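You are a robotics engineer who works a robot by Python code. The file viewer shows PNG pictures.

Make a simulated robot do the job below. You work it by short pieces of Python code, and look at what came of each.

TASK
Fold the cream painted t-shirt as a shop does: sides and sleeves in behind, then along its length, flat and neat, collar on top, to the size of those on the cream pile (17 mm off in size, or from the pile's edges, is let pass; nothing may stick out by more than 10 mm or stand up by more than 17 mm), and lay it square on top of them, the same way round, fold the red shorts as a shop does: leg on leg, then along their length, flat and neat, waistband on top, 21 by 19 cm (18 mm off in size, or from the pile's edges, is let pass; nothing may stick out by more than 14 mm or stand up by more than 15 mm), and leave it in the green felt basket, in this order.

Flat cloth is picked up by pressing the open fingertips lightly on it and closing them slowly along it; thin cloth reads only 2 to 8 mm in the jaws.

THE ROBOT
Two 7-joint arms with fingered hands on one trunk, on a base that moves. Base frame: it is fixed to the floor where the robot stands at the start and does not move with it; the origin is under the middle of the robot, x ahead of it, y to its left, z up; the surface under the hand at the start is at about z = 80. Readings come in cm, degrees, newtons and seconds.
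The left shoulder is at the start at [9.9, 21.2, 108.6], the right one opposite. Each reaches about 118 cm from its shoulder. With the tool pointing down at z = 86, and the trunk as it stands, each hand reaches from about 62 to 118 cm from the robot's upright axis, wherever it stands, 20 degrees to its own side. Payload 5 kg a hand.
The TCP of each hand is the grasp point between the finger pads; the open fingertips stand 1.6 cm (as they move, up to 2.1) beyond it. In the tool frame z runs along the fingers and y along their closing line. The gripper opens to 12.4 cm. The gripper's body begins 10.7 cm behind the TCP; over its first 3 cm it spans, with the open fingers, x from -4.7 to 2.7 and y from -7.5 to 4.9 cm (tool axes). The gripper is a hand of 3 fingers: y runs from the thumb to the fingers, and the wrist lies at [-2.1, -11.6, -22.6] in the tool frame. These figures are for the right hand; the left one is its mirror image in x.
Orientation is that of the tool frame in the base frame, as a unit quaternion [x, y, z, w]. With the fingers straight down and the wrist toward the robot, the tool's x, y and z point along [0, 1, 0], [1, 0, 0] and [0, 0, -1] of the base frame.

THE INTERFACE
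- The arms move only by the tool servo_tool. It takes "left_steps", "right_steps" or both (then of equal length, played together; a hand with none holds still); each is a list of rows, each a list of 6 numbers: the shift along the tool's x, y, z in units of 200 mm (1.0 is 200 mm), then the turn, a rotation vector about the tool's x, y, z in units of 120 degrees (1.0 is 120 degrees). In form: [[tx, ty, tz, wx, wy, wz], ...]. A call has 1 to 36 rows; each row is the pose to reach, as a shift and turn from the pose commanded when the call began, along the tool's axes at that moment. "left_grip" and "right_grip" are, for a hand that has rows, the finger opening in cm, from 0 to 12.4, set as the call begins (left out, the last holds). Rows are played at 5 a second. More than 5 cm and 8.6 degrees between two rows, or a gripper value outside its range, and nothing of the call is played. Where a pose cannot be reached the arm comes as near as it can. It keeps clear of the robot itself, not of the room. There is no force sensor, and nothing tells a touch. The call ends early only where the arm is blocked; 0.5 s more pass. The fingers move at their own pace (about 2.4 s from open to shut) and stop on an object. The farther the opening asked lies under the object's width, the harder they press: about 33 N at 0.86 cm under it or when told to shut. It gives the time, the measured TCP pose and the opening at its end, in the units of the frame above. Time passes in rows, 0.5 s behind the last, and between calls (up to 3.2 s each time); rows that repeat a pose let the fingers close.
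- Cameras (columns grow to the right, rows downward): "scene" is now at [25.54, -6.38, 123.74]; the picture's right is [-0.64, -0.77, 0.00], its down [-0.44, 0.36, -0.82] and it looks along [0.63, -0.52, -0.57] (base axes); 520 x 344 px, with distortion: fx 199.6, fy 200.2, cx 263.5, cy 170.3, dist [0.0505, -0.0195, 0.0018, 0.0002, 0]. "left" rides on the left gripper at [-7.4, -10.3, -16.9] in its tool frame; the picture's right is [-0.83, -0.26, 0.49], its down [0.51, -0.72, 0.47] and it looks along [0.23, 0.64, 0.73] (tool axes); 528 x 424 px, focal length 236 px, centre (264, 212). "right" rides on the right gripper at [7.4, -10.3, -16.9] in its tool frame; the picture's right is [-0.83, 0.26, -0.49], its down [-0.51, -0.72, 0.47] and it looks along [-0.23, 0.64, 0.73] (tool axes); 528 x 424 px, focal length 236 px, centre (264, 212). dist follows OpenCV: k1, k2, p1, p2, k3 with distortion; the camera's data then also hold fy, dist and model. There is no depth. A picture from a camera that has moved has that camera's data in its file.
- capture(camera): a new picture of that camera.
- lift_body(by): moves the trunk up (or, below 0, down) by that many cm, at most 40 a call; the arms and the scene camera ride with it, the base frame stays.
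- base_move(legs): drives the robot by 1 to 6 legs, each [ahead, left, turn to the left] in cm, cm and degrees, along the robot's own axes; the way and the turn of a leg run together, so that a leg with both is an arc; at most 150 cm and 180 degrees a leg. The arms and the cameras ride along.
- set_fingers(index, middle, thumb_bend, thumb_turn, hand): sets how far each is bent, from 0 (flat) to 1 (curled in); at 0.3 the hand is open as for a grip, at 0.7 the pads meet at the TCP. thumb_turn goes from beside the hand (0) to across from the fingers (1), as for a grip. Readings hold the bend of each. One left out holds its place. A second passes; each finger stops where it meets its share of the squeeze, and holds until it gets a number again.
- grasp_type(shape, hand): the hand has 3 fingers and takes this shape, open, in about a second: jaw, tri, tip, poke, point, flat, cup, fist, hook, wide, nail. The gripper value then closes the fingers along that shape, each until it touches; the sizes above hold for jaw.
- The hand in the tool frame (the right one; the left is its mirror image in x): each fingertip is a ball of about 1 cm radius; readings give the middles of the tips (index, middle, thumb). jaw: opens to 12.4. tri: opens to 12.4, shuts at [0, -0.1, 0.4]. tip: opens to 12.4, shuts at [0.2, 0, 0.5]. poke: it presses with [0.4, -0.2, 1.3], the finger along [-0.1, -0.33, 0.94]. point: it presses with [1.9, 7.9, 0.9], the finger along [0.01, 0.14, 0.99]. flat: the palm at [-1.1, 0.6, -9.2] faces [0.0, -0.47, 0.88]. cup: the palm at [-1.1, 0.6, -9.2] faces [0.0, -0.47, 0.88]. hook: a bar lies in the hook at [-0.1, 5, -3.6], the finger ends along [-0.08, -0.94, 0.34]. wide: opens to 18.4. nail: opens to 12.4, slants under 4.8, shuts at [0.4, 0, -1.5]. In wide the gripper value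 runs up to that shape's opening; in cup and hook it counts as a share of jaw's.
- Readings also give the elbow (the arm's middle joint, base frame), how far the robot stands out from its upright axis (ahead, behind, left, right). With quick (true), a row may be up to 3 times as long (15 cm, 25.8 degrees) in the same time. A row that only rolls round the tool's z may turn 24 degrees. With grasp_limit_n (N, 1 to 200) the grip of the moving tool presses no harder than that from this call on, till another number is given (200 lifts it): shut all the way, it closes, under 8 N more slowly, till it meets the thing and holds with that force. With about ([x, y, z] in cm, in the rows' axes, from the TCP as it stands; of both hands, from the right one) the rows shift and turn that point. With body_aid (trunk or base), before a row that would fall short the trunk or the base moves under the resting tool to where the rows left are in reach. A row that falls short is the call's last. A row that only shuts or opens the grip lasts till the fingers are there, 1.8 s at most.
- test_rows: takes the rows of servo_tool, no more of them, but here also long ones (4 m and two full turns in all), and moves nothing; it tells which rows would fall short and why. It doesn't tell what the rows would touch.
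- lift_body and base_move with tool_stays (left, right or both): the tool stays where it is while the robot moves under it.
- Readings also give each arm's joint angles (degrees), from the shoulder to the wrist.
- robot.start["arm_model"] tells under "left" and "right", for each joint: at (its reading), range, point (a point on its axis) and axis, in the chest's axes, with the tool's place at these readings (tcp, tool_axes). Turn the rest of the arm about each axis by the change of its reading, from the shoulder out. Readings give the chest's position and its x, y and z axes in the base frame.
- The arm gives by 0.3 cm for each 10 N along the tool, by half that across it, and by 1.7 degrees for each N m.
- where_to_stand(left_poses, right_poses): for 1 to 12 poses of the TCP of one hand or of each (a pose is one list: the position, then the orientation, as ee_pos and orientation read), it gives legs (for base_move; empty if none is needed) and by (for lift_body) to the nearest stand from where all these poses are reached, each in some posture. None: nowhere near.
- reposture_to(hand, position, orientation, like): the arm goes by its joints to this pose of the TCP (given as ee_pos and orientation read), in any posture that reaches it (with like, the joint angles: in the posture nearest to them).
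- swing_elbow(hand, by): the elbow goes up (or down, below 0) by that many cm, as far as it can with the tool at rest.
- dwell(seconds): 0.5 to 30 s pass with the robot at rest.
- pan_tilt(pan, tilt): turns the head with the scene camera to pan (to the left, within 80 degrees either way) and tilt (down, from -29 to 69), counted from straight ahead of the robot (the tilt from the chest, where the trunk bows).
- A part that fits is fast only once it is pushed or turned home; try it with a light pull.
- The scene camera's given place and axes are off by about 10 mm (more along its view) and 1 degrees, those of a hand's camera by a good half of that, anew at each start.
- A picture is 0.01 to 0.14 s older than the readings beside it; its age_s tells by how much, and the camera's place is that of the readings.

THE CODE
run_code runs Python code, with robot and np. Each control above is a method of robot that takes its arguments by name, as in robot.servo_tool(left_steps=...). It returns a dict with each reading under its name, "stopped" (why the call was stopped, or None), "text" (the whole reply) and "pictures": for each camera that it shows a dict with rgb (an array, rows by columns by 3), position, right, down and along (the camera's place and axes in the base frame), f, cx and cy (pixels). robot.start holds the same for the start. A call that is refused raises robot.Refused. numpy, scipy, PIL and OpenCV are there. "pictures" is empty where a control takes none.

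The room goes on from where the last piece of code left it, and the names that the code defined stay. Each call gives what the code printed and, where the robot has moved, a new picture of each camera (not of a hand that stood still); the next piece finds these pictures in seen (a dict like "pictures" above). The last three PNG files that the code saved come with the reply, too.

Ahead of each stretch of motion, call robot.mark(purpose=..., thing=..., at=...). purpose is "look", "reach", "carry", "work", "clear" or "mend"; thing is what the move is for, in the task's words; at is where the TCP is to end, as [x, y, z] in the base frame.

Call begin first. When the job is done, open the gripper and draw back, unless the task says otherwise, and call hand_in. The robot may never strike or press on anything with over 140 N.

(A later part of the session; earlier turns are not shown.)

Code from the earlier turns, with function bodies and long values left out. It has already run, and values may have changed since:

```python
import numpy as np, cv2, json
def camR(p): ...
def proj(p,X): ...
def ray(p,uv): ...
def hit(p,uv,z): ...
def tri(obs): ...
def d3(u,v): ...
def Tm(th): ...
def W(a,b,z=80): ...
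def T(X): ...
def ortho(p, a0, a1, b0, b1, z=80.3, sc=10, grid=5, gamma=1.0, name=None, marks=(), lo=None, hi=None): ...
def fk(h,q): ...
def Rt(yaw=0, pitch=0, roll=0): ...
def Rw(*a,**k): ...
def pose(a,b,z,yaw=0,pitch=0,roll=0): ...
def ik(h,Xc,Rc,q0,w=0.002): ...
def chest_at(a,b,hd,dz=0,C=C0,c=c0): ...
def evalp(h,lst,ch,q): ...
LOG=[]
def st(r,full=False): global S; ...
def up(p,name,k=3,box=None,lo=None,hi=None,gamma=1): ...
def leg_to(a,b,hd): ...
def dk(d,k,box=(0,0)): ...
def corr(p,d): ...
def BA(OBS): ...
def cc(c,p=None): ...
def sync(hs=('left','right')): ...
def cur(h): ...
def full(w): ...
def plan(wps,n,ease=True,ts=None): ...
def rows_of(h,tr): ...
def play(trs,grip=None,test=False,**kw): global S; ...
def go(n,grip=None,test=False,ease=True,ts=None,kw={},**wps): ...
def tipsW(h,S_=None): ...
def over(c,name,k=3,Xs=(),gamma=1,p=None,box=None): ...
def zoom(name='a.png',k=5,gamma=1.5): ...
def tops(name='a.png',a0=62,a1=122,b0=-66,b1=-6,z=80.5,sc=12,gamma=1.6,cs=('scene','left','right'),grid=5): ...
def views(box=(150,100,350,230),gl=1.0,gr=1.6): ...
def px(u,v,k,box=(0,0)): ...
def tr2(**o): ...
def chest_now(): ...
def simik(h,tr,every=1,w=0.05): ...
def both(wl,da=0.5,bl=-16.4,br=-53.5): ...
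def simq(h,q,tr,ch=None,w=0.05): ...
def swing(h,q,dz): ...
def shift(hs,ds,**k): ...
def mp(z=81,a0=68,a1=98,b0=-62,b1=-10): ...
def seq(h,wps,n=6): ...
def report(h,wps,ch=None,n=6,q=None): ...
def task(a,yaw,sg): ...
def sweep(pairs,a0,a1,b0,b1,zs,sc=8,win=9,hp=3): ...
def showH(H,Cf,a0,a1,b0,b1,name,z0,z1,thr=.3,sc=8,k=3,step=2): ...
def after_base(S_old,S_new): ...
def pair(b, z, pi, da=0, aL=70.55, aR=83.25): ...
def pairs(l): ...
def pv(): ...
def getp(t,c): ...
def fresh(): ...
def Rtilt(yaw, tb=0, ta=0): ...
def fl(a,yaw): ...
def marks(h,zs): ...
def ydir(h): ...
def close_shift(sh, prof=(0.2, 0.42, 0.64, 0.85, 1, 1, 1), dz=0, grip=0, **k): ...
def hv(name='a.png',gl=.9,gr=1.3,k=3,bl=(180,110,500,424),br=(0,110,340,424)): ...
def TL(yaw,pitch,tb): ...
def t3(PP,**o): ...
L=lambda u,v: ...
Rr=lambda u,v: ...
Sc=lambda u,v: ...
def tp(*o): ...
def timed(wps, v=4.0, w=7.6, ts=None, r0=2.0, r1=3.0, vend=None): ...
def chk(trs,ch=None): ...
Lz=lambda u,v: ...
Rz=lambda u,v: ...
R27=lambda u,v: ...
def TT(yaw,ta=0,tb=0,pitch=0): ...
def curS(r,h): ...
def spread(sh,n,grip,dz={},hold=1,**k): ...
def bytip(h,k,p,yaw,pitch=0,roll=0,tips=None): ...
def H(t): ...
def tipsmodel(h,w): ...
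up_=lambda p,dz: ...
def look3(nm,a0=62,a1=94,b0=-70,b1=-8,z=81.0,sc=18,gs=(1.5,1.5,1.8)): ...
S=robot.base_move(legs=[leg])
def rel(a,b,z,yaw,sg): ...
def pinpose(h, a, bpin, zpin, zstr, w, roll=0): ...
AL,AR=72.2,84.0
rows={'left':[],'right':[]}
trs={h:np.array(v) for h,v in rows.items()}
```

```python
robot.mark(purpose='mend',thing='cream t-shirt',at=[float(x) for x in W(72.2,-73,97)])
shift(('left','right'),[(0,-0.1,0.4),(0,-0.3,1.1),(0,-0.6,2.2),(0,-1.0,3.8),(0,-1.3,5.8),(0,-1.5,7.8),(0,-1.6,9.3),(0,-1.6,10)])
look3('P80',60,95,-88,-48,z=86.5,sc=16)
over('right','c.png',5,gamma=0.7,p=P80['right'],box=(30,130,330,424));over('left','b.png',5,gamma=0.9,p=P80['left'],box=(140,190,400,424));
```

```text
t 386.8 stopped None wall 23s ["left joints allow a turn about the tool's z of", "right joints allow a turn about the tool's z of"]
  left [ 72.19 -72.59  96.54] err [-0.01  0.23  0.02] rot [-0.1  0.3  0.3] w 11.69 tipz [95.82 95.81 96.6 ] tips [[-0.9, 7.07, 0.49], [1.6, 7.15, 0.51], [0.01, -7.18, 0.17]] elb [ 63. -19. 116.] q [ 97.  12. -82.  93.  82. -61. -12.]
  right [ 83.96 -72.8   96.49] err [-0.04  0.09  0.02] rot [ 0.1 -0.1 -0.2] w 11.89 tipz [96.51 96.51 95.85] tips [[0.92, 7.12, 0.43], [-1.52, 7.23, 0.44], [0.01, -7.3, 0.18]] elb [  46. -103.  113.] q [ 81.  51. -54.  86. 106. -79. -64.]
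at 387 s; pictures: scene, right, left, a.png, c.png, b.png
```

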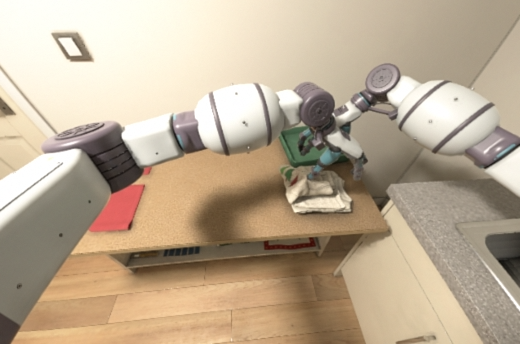

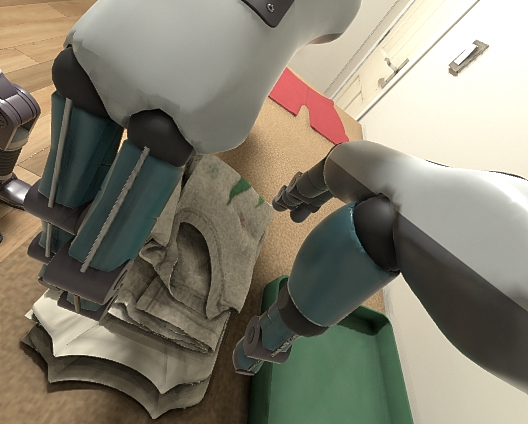

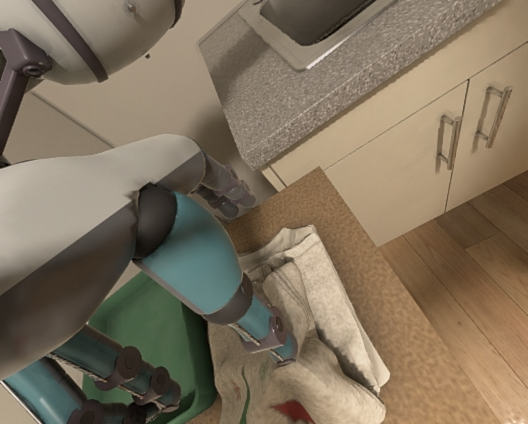

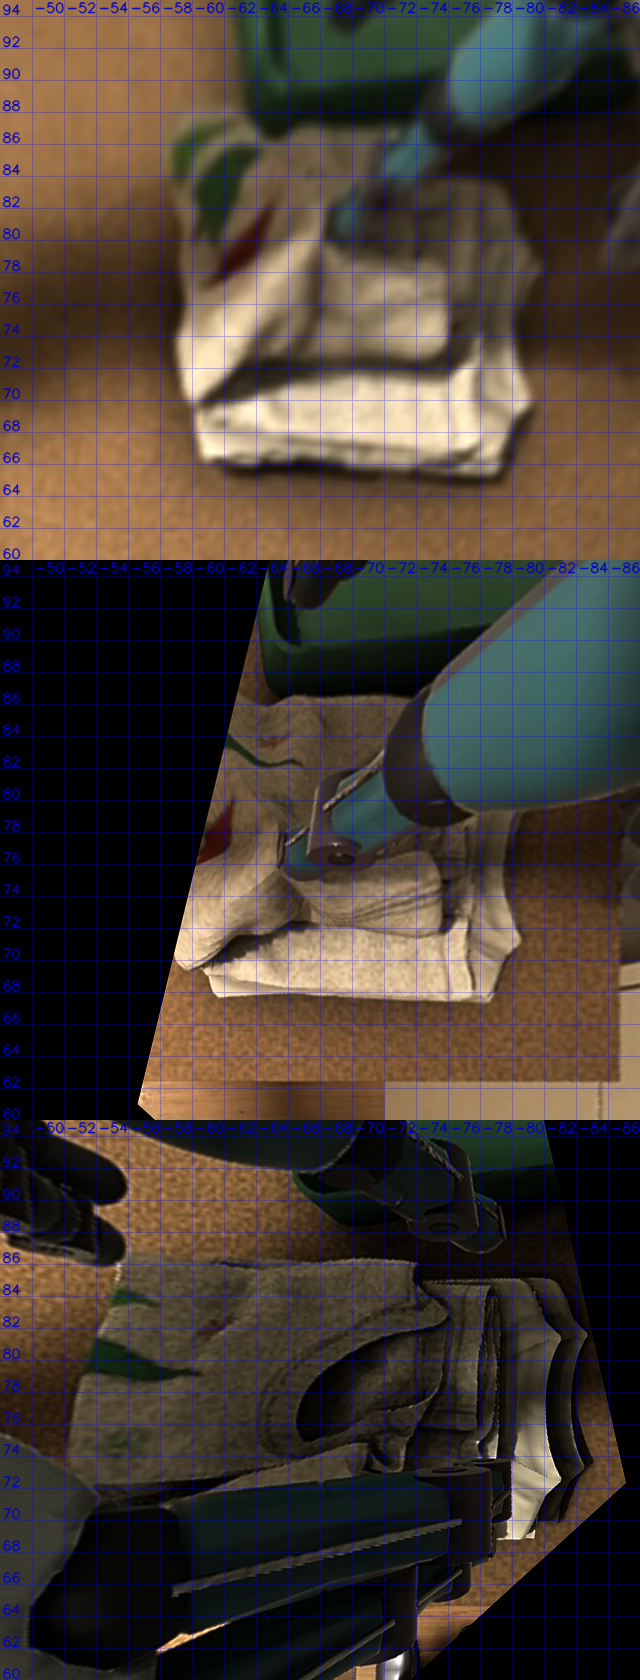

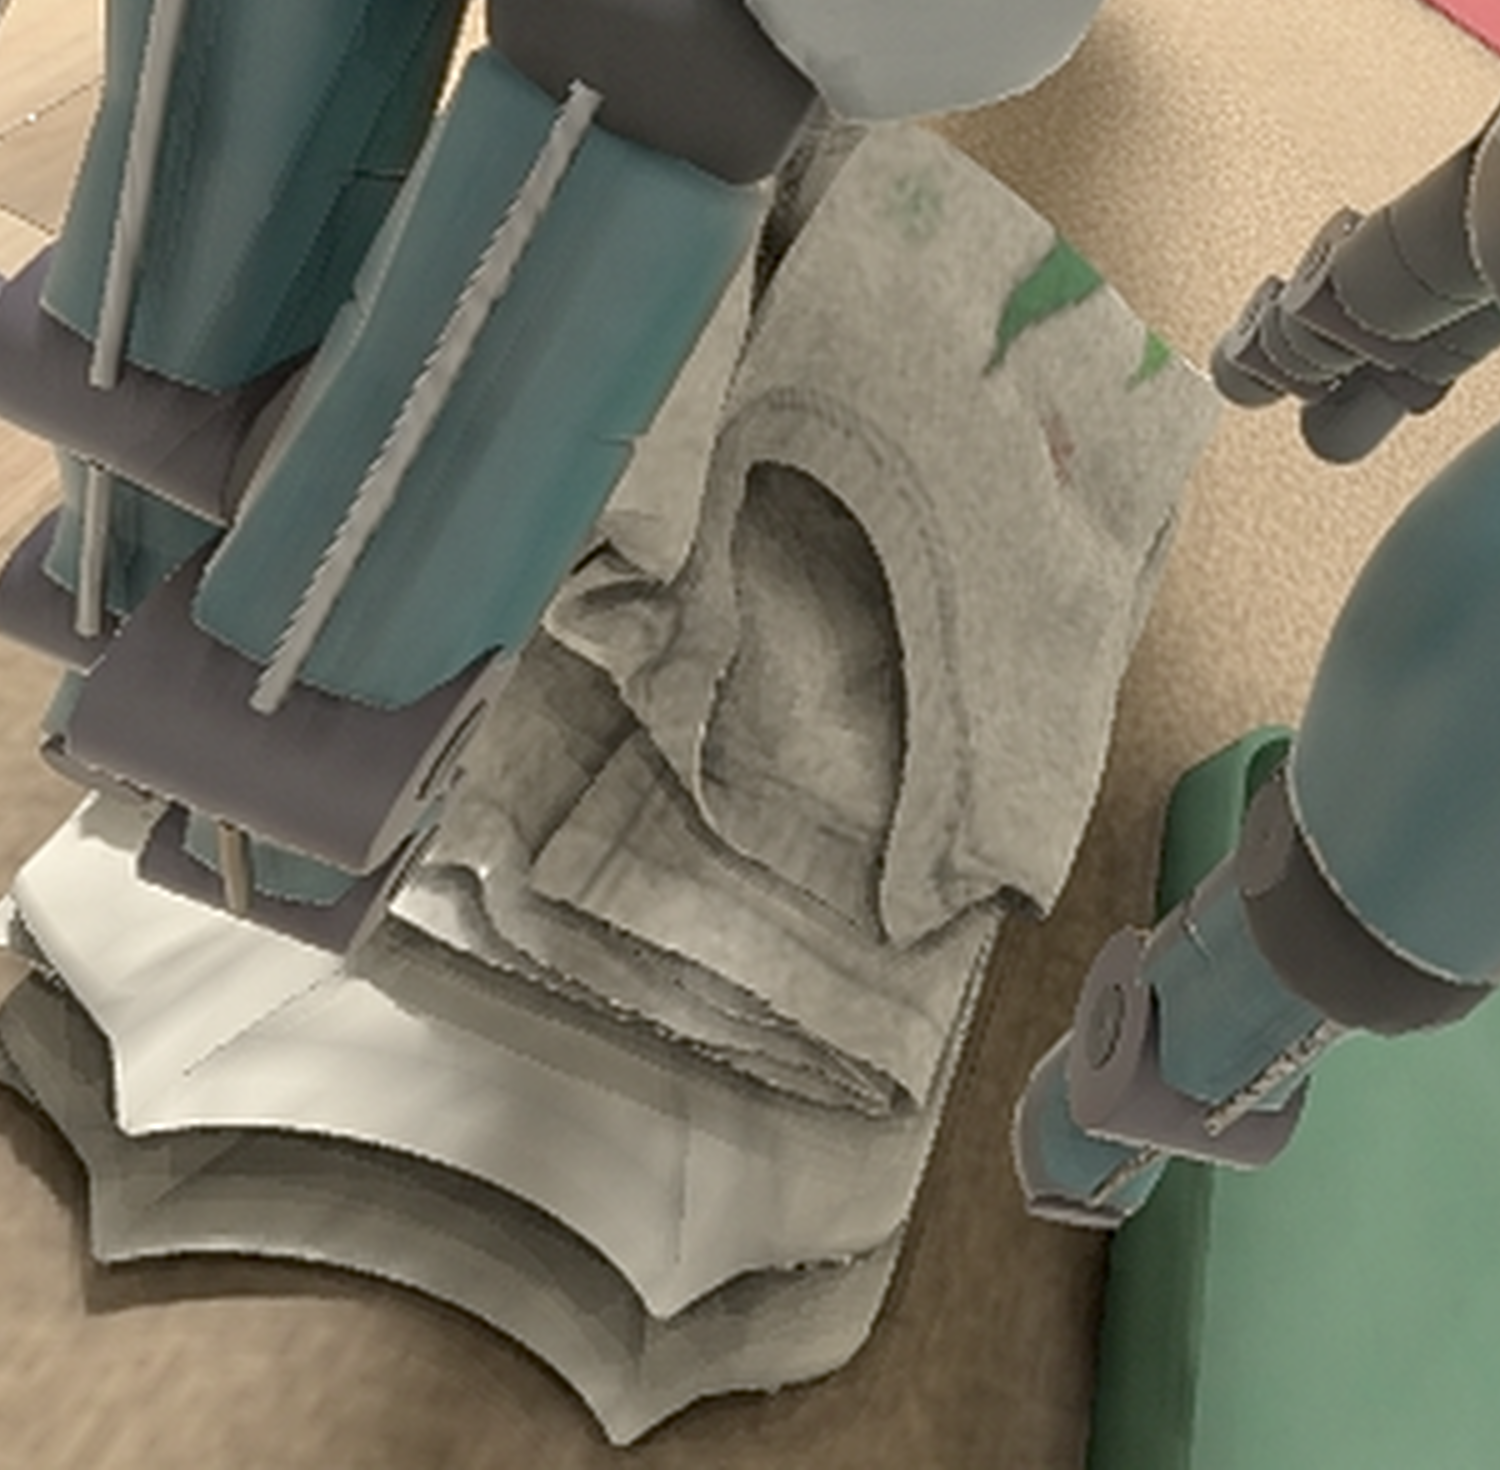

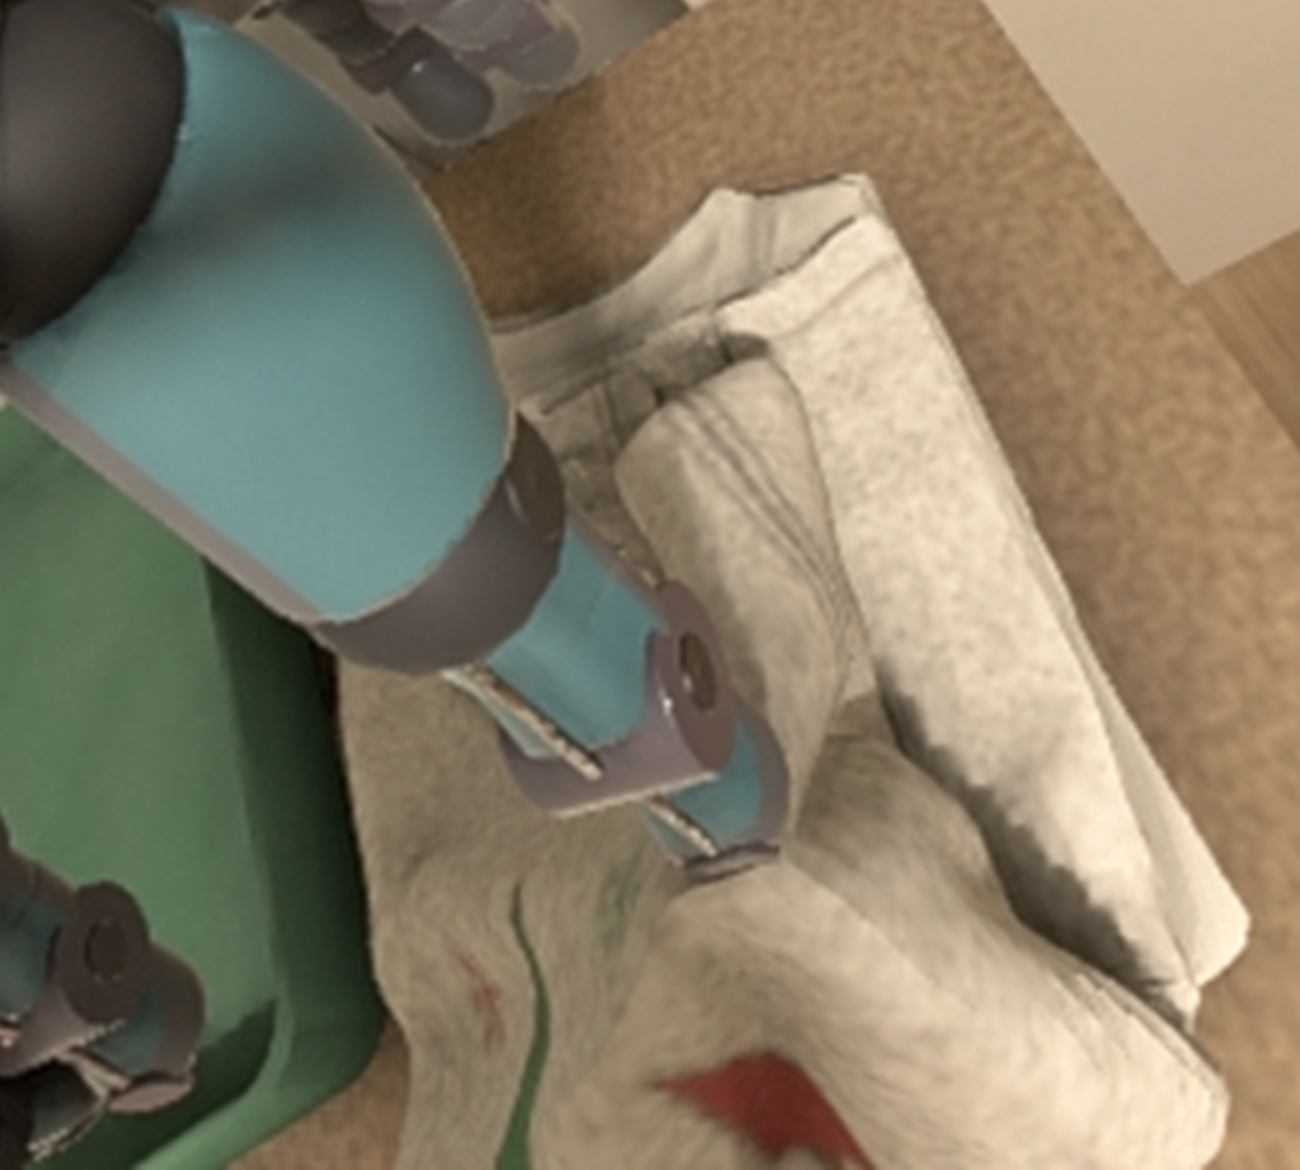

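```python
over('scene','a.png',12,gamma=0.9,p=P80['scene'],box=(265,135,375,225),Xs=list(tipsW('left')));over('left','b.png',10,gamma=0.9,p=P80['left'],box=(230,310,340,400),Xs=list(tipsW('left')));
over('left','c.png',10,gamma=0.9,p=P76['left'],box=(230,290,340,380),Xs=list(tipsW('left',LOG[-5])));
print([T(x).round(2) for x in tipsW('left')], [k for k in S if 'left' in k]); print(S['left_bend'] if 'left_bend' in S else '')
```

```text
[array([ 71.26, -79.64,  95.82]), array([ 73.76, -79.73,  95.81]), array([ 72.24, -65.41,  96.6 ])] ['left_ee_pos', 'left_orientation', 'left_gripper_width', 'left_shape', 'left_bend', 'left_fingertips', 'left_joint angles', 'left_elbow', "left joints allow a turn about the tool's z of", 'trunk travel left (down, up)']
[0.31, 0.3, 0.33, 0.97]
at 387 s; pictures: a.png, b.png, c.png
```

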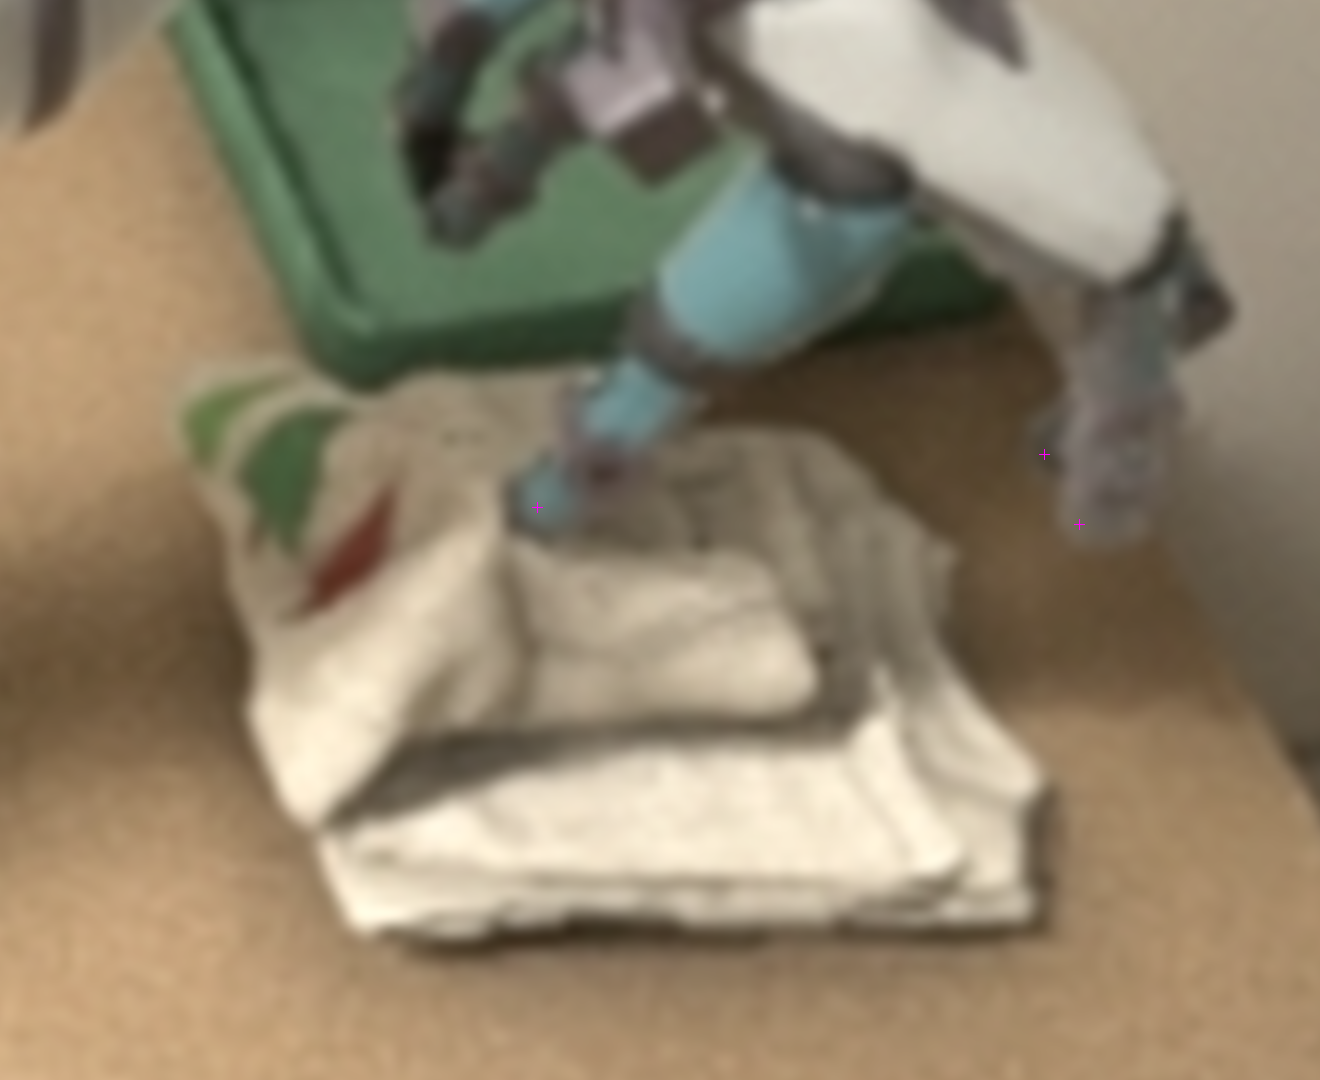

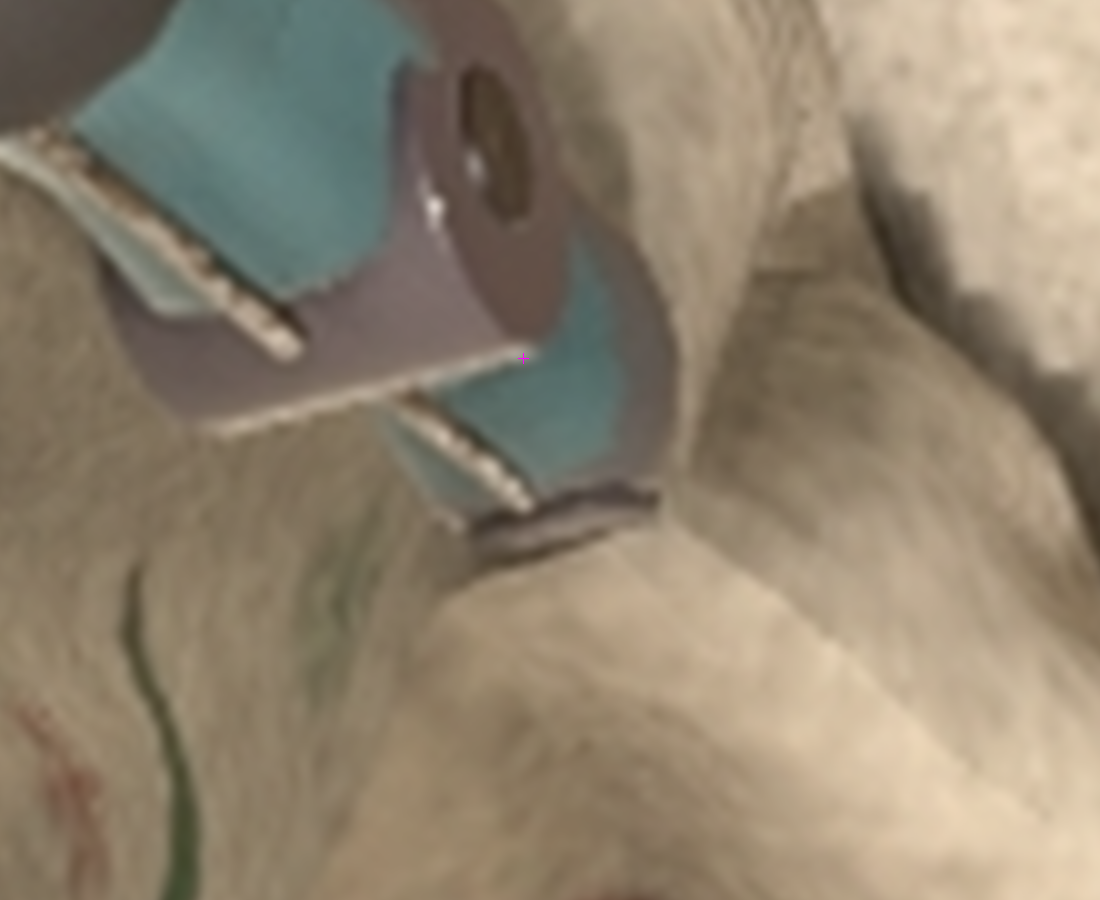

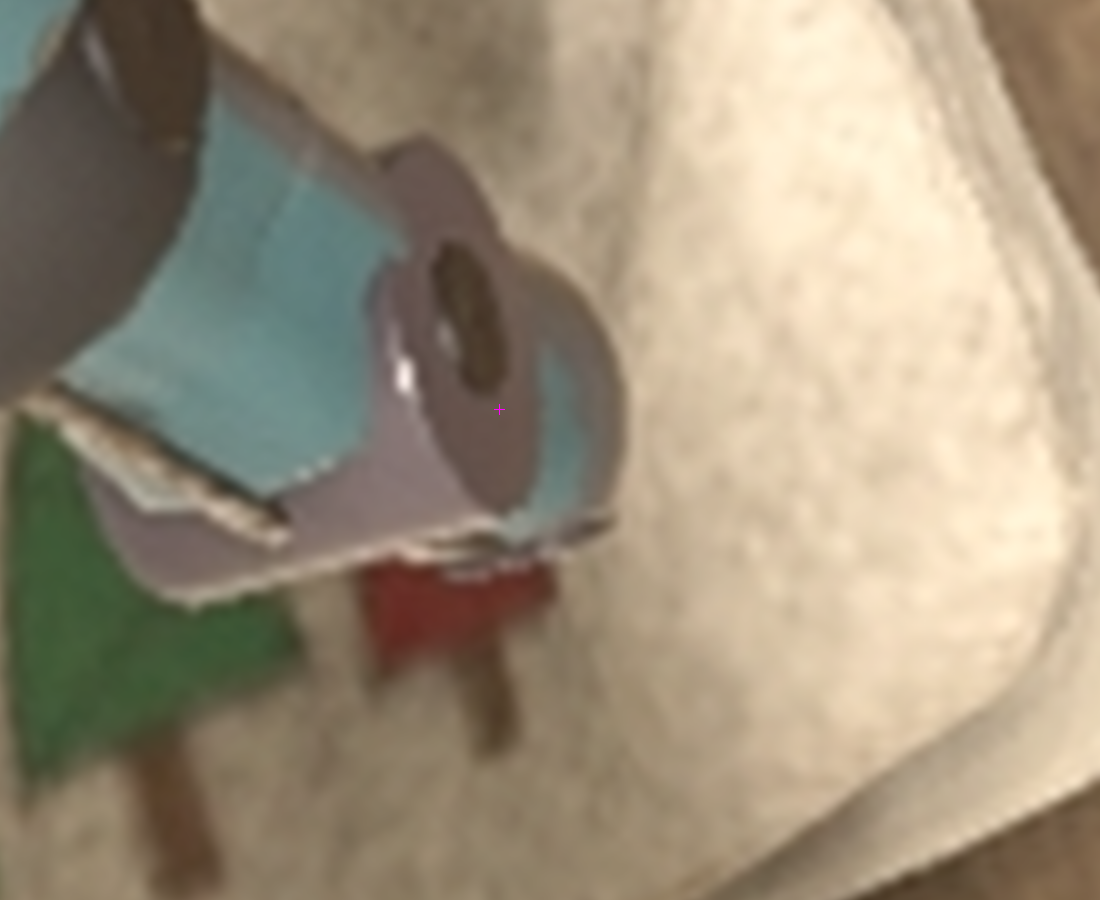

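```python
robot.mark(purpose='mend',thing='cream t-shirt',at=[float(x) for x in W(72.2,-68,97)])
tt=T(tipsW('left')[2]); rows=[]
for i in range(10):
    w=max(3.0,12.4-1.05*(i+1)); f=min(1,(i+1)/9)
    rows.append(bytip('left','t',(72.25,tt[1],tt[2]),-90,-3+11*f,0,tips=tipsmodel('left',w)))
trs={'left':np.array(rows)}; print(trs['left'][[0,4,9]].round(1)); chk(trs)
play(trs,grip=3.0)
look3('P81',60,95,-88,-48,z=86.5,sc=16)
over('right','c.png',5,gamma=0.7,p=P81['right'],box=(30,130,330,424));over('left','b.png',5,gamma=0.9,p=P81['left'],box=(140,190,400,424));
```

```text
[[ 72.2 -72.1  96.7 -90.   -1.8   0. ]
 [ 72.2 -70.   97.2 -90.    3.1   0. ]
 [ 72.2 -67.9  97.3 -90.    8.    0. ]]
left 10 rows; maxstep 1.0 |q6|min 54.0 err 0.0 marg 35.0 end [ 92.  21. -78. 100.  84. -54. -18.] elb [ 60. -12. 113.]
t 389.6 stopped None wall 24s ["left joints allow a turn about the tool's z of"]
  left [ 72.25 -67.97  97.27] err [ 0.   -0.08 -0.03] rot [ 0.4 -0.2  0.1] w 2.88 tipz [97.11 97.11 96.6 ] tips [[-0.74, 2.39, 0.48], [1.51, 2.4, 0.48], [0.05, -2.52, 0.34]] elb [ 60. -12. 113.] q [ 92.  21. -77. 100.  84. -55. -18.]
at 390 s; pictures: scene, left, a.png, c.png, b.png
```

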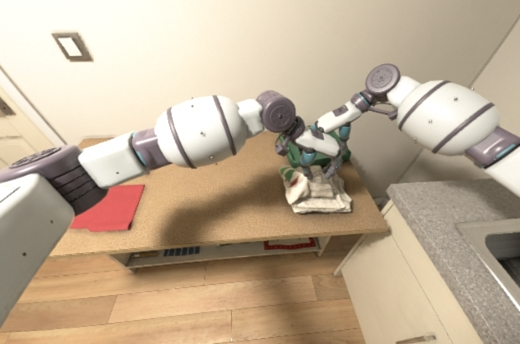

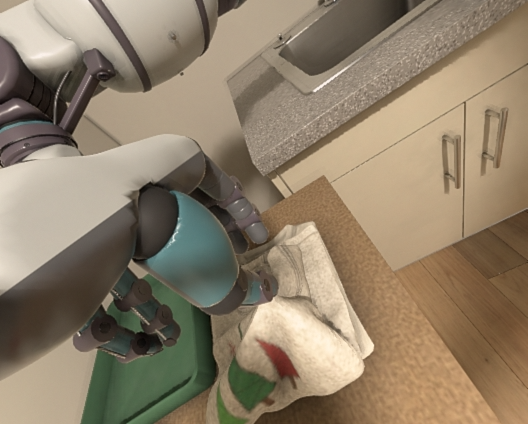

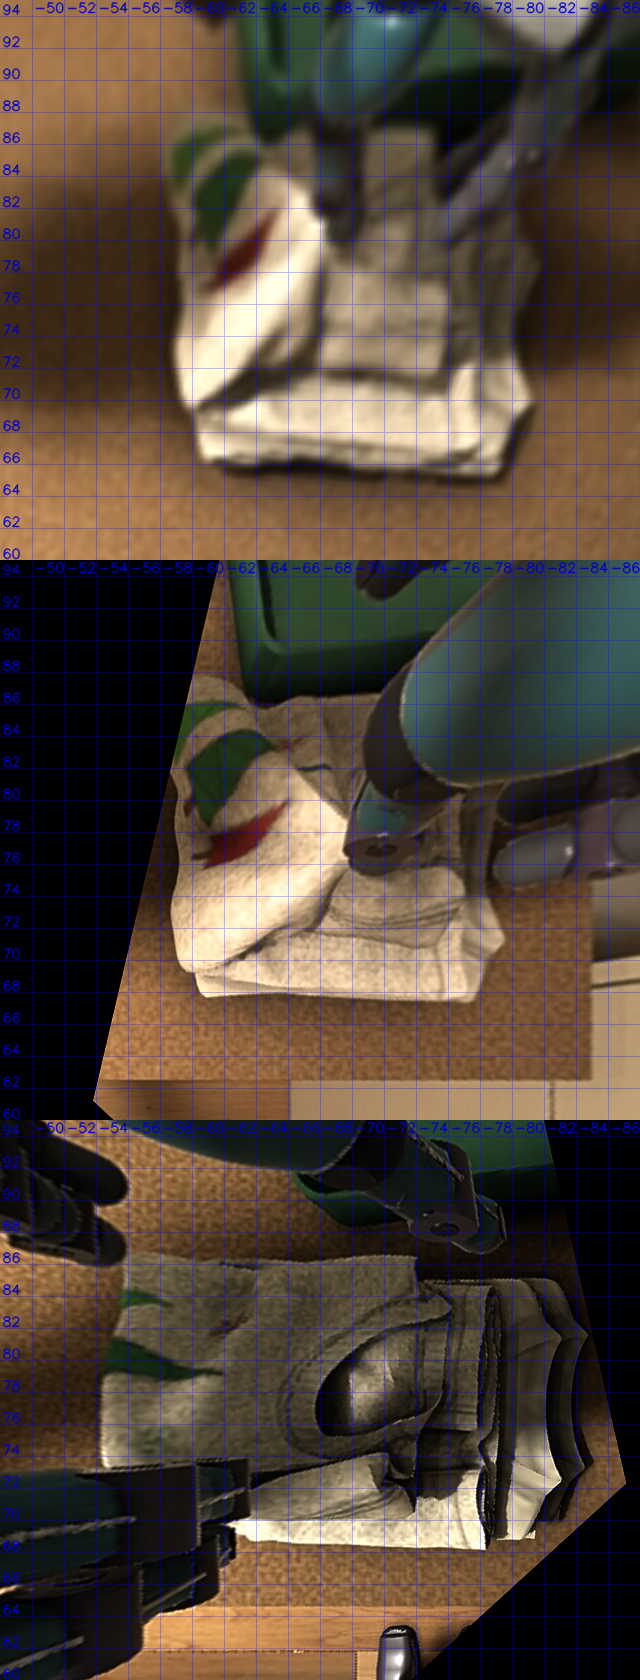

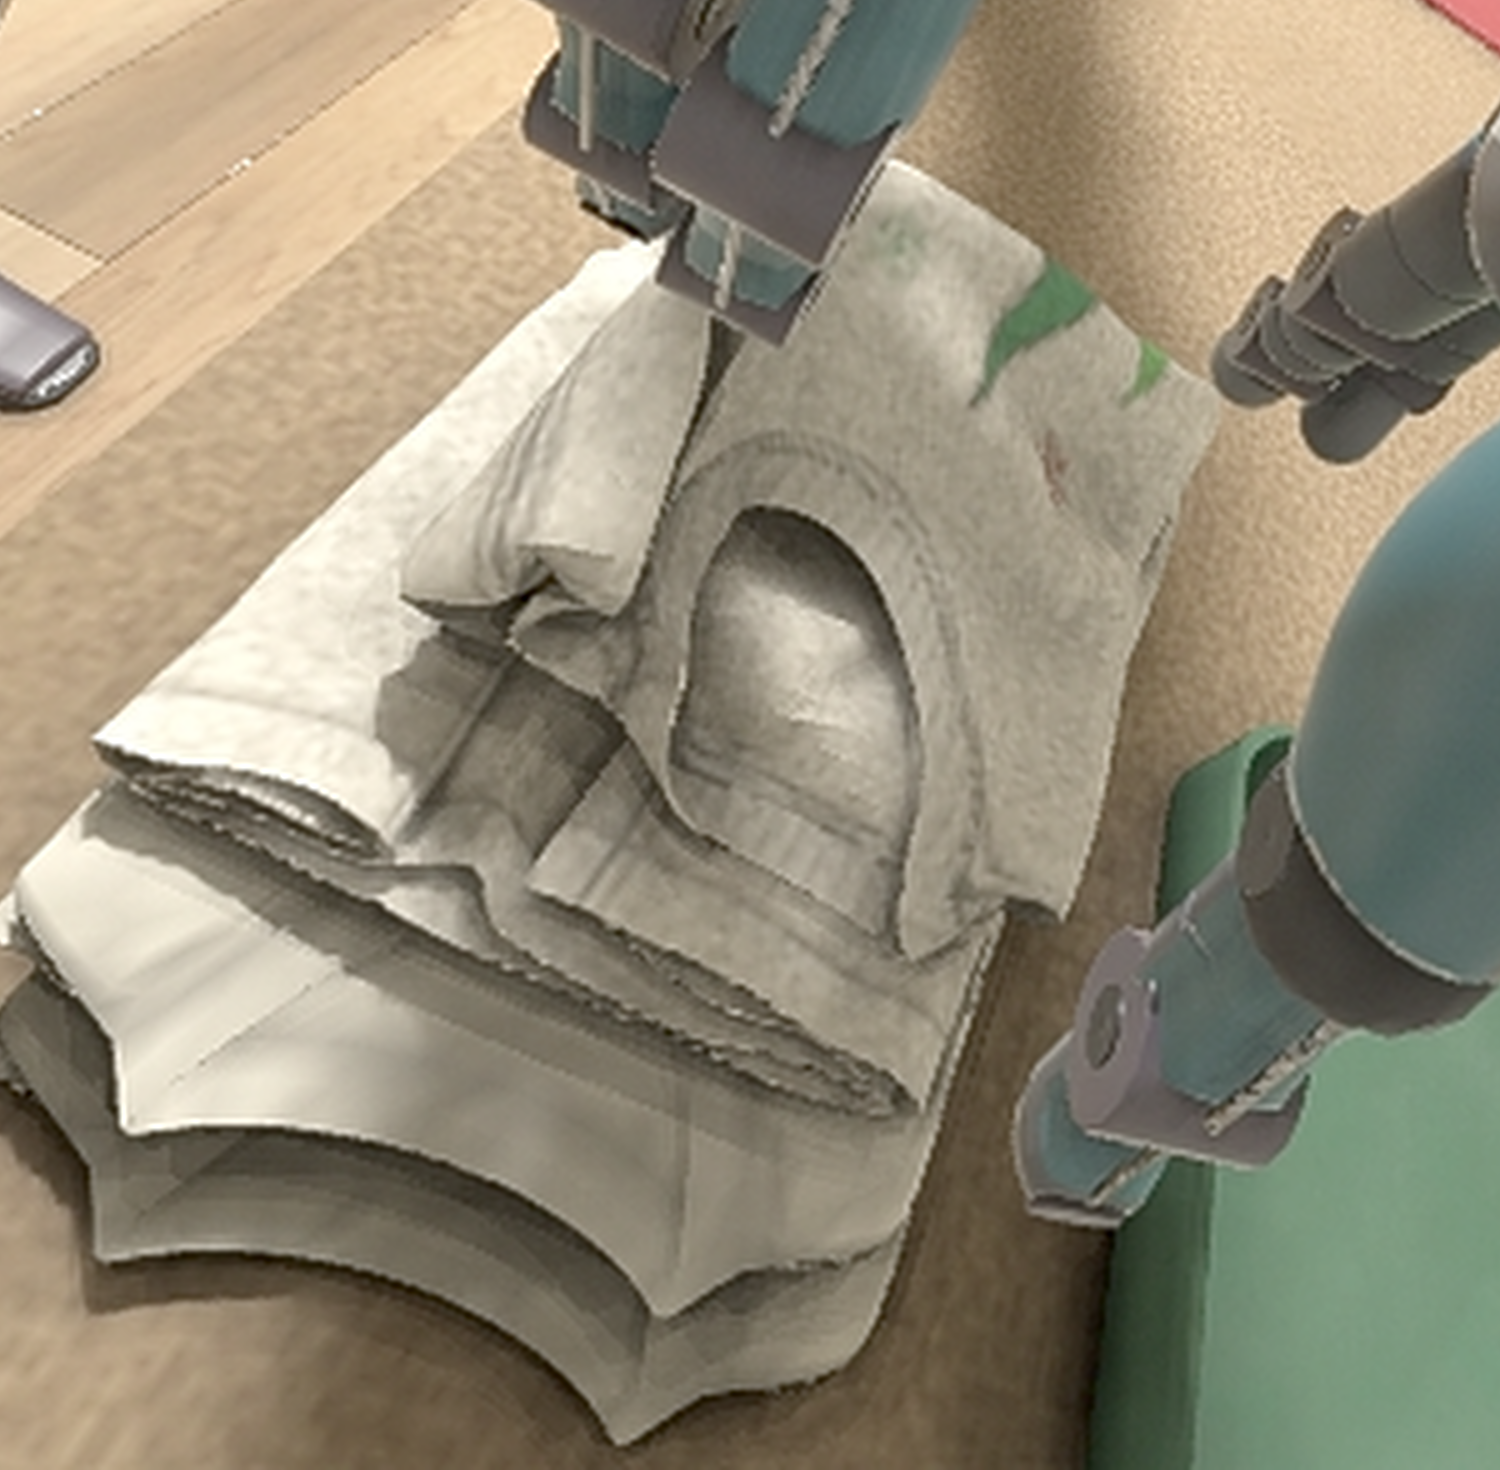

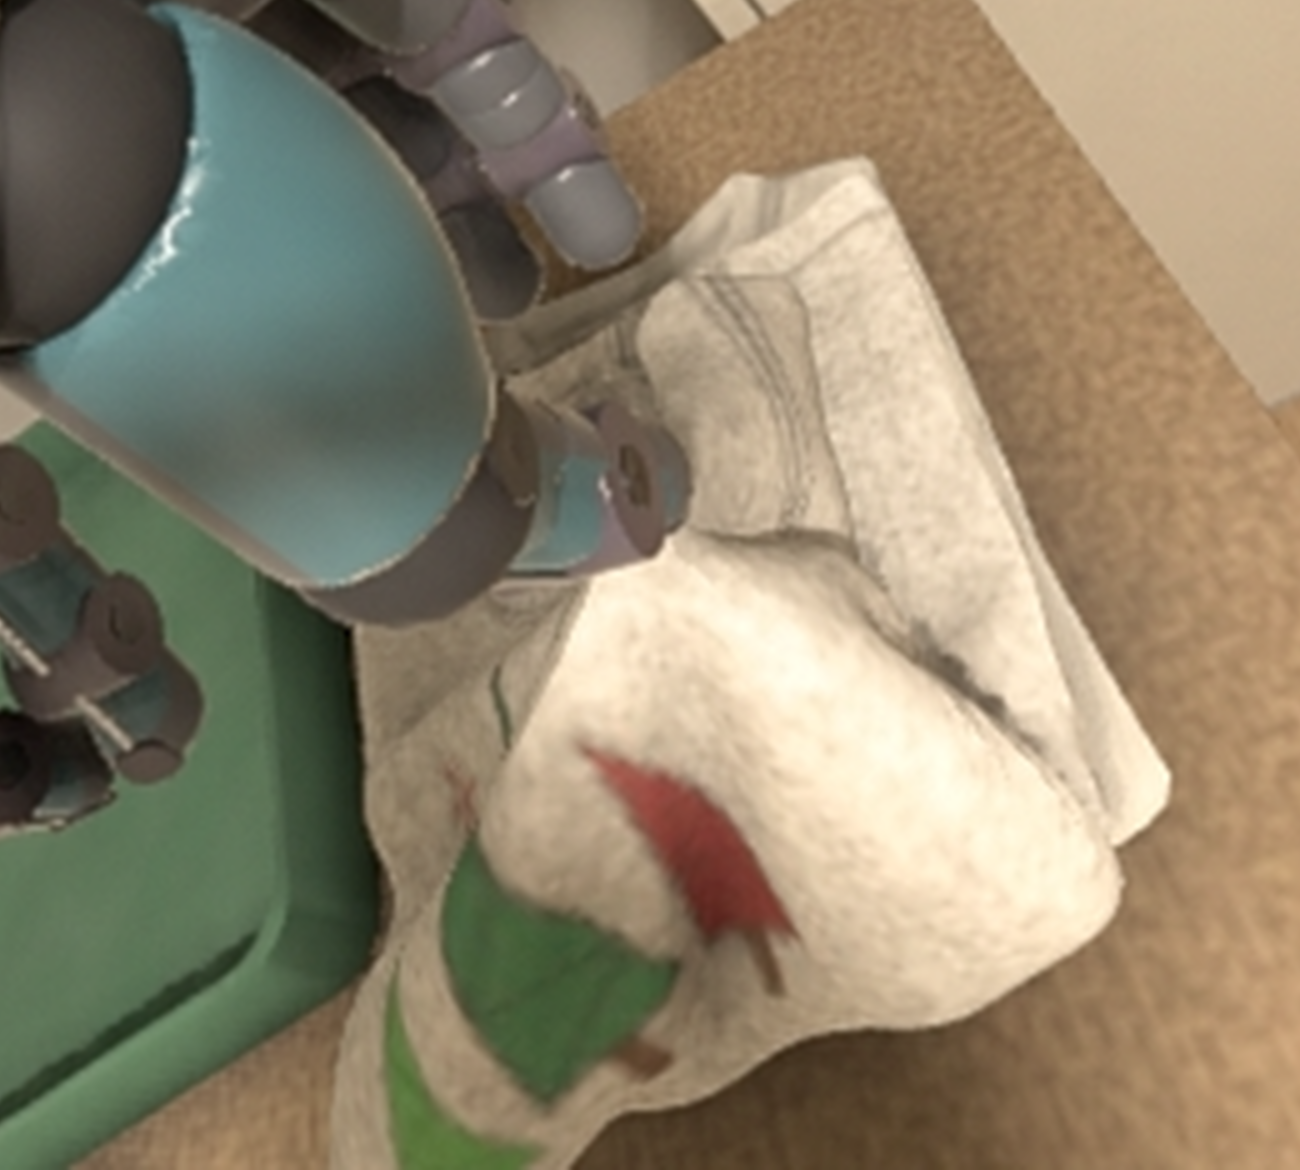

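```python
print((Rt(-90,0,15)@np.array([0,0,-1])).round(2),(Rt(90,0,10)@np.array([0,0,-1])).round(2))
tl=tipsmodel('left',3.0)
for rl in (12,-12):
    pl=bytip('left','t',(72.6,-65.2,91.0),-90,8,rl,tips=tl)
    wr=[(83.5,-70,96.3,90,3,0),(81.8,-67.4,93.5,90,2,0),(81.8,-67.2,86.35,90,0,0)]
    trs=timed({'left':[tuple((cur('left')*.8+np.array(pl)*.2)),tuple((cur('left')*.5+np.array(pl)*.5)),pl],'right':wr},v=1.3,vend=0.5)
    print(rl,np.round(pl,1),len(trs['left'])); chk(trs)
```

```text
[-0.26 -0.    0.97] [ 0.17 -0.    0.98]
12 [ 72.5 -67.7  91.7 -90.    8.   12. ] 15
left 15 rows; maxstep 2.0 |q6|min 48.0 err 0.0 marg 39.0 end [ 88.  23. -81. 105.  65. -48. -13.] elb [ 59. -10. 110.]
right 15 rows; maxstep 1.0 |q6|min 71.0 err 0.0 marg 36.0 end [ 76.  48. -59.  89.  98. -71. -61.] elb [  46. -101.  109.]
-12 [ 72.7 -67.7  91.7 -90.    8.  -12. ] 15
left 15 rows; maxstep 1.0 |q6|min 55.0 err 0.0 marg 41.0 end [ 87.  18. -76.  89.  96. -58. -27.] elb [ 59. -14. 109.]
right 15 rows; maxstep 1.0 |q6|min 71.0 err 0.0 marg 36.0 end [ 76.  48. -59.  89.  98. -71. -61.] elb [  46. -101.  109.]
at 390 s; pictures: none, as the robot has not moved
```

```python
pl=bytip('left','t',(72.6,-65.2,91.0),-90,4,10,tips=tl)
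robot.mark(purpose='mend',thing='cream t-shirt',at=[float(x) for x in W(81.8,-67.2,86.35)])
wr=[(83.3,-69.5,96.5,90,3,0),(81.8,-67.4,93.8,90,2,0),(81.8,-67.2,86.35,90,0,0)]
trs=timed({'left':[tuple((cur('left')*.7+np.array(pl)*.3)),tuple((cur('left')*.3+np.array(pl)*.7)),pl],'right':wr},v=1.05,vend=0.5)
print(trs['right'][:,2].round(1)); chk(trs)
play(trs,grip={'right':0.4})
for h in ('left','right'): print(h,[T(x).round(2) for x in tipsW(h)])
look3('P82',60,95,-88,-48,z=86.5,sc=16)
over('right','c.png',4,gamma=0.7,p=P82['right'],box=(30,100,360,424));over('left','b.png',4,gamma=0.9,p=P82['left'],box=(100,160,400,424));
```

```text
[96.5 96.5 96.5 96.5 96.4 95.8 95.1 94.2 93.2 92.2 91.2 90.2 89.2 88.2
 87.3 86.7 86.4 86.4]
left 18 rows; maxstep 1.0 |q6|min 52.0 err 0.0 marg 41.0 end [ 90.  21. -82. 103.  68. -52. -13.] elb [ 60. -12. 111.]
right 18 rows; maxstep 1.0 |q6|min 71.0 err 0.0 marg 36.0 end [ 76.  48. -59.  89.  98. -71. -61.] elb [  46. -101.  109.]
t 393.7 stopped None wall 50s ["left joints allow a turn about the tool's z of", "right joints allow a turn about the tool's z of"]
  left [ 72.67 -67.86  91.42] err [ 0.13 -0.14 -0.1 ] rot [-0.2 -0.2  0.2] w 2.84 tipz [91.   91.38 90.91] tips [[-0.74, 2.39, 0.48], [1.51, 2.4, 0.48], [0.05, -2.52, 0.34]] elb [ 60. -12. 112.] q [ 90.  21. -83. 102.  69. -51. -13.]
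  right [ 81.66 -67.26  86.57] err [-0.14 -0.06  0.22] rot [-0.4 -0.  -0.2] w 1.04 tipz [85.96 86.08 86.16] tips [[0.8, 1.25, 0.62], [-1.49, 1.17, 0.5], [0.07, -2.07, 0.4]] elb [  46. -101.  109.] q [ 76.  48. -59.  89.  98. -71. -61.]
left [array([ 72.01, -70.29,  91.  ]), array([ 74.23, -70.28,  91.38]), array([ 72.79, -65.37,  90.91])]
right [array([ 80.86, -66.  ,  85.96]), array([ 83.15, -66.08,  86.08]), array([ 81.6 , -69.32,  86.16])]
at 394 s; pictures: scene, right, left, a.png, c.png, b.png
```

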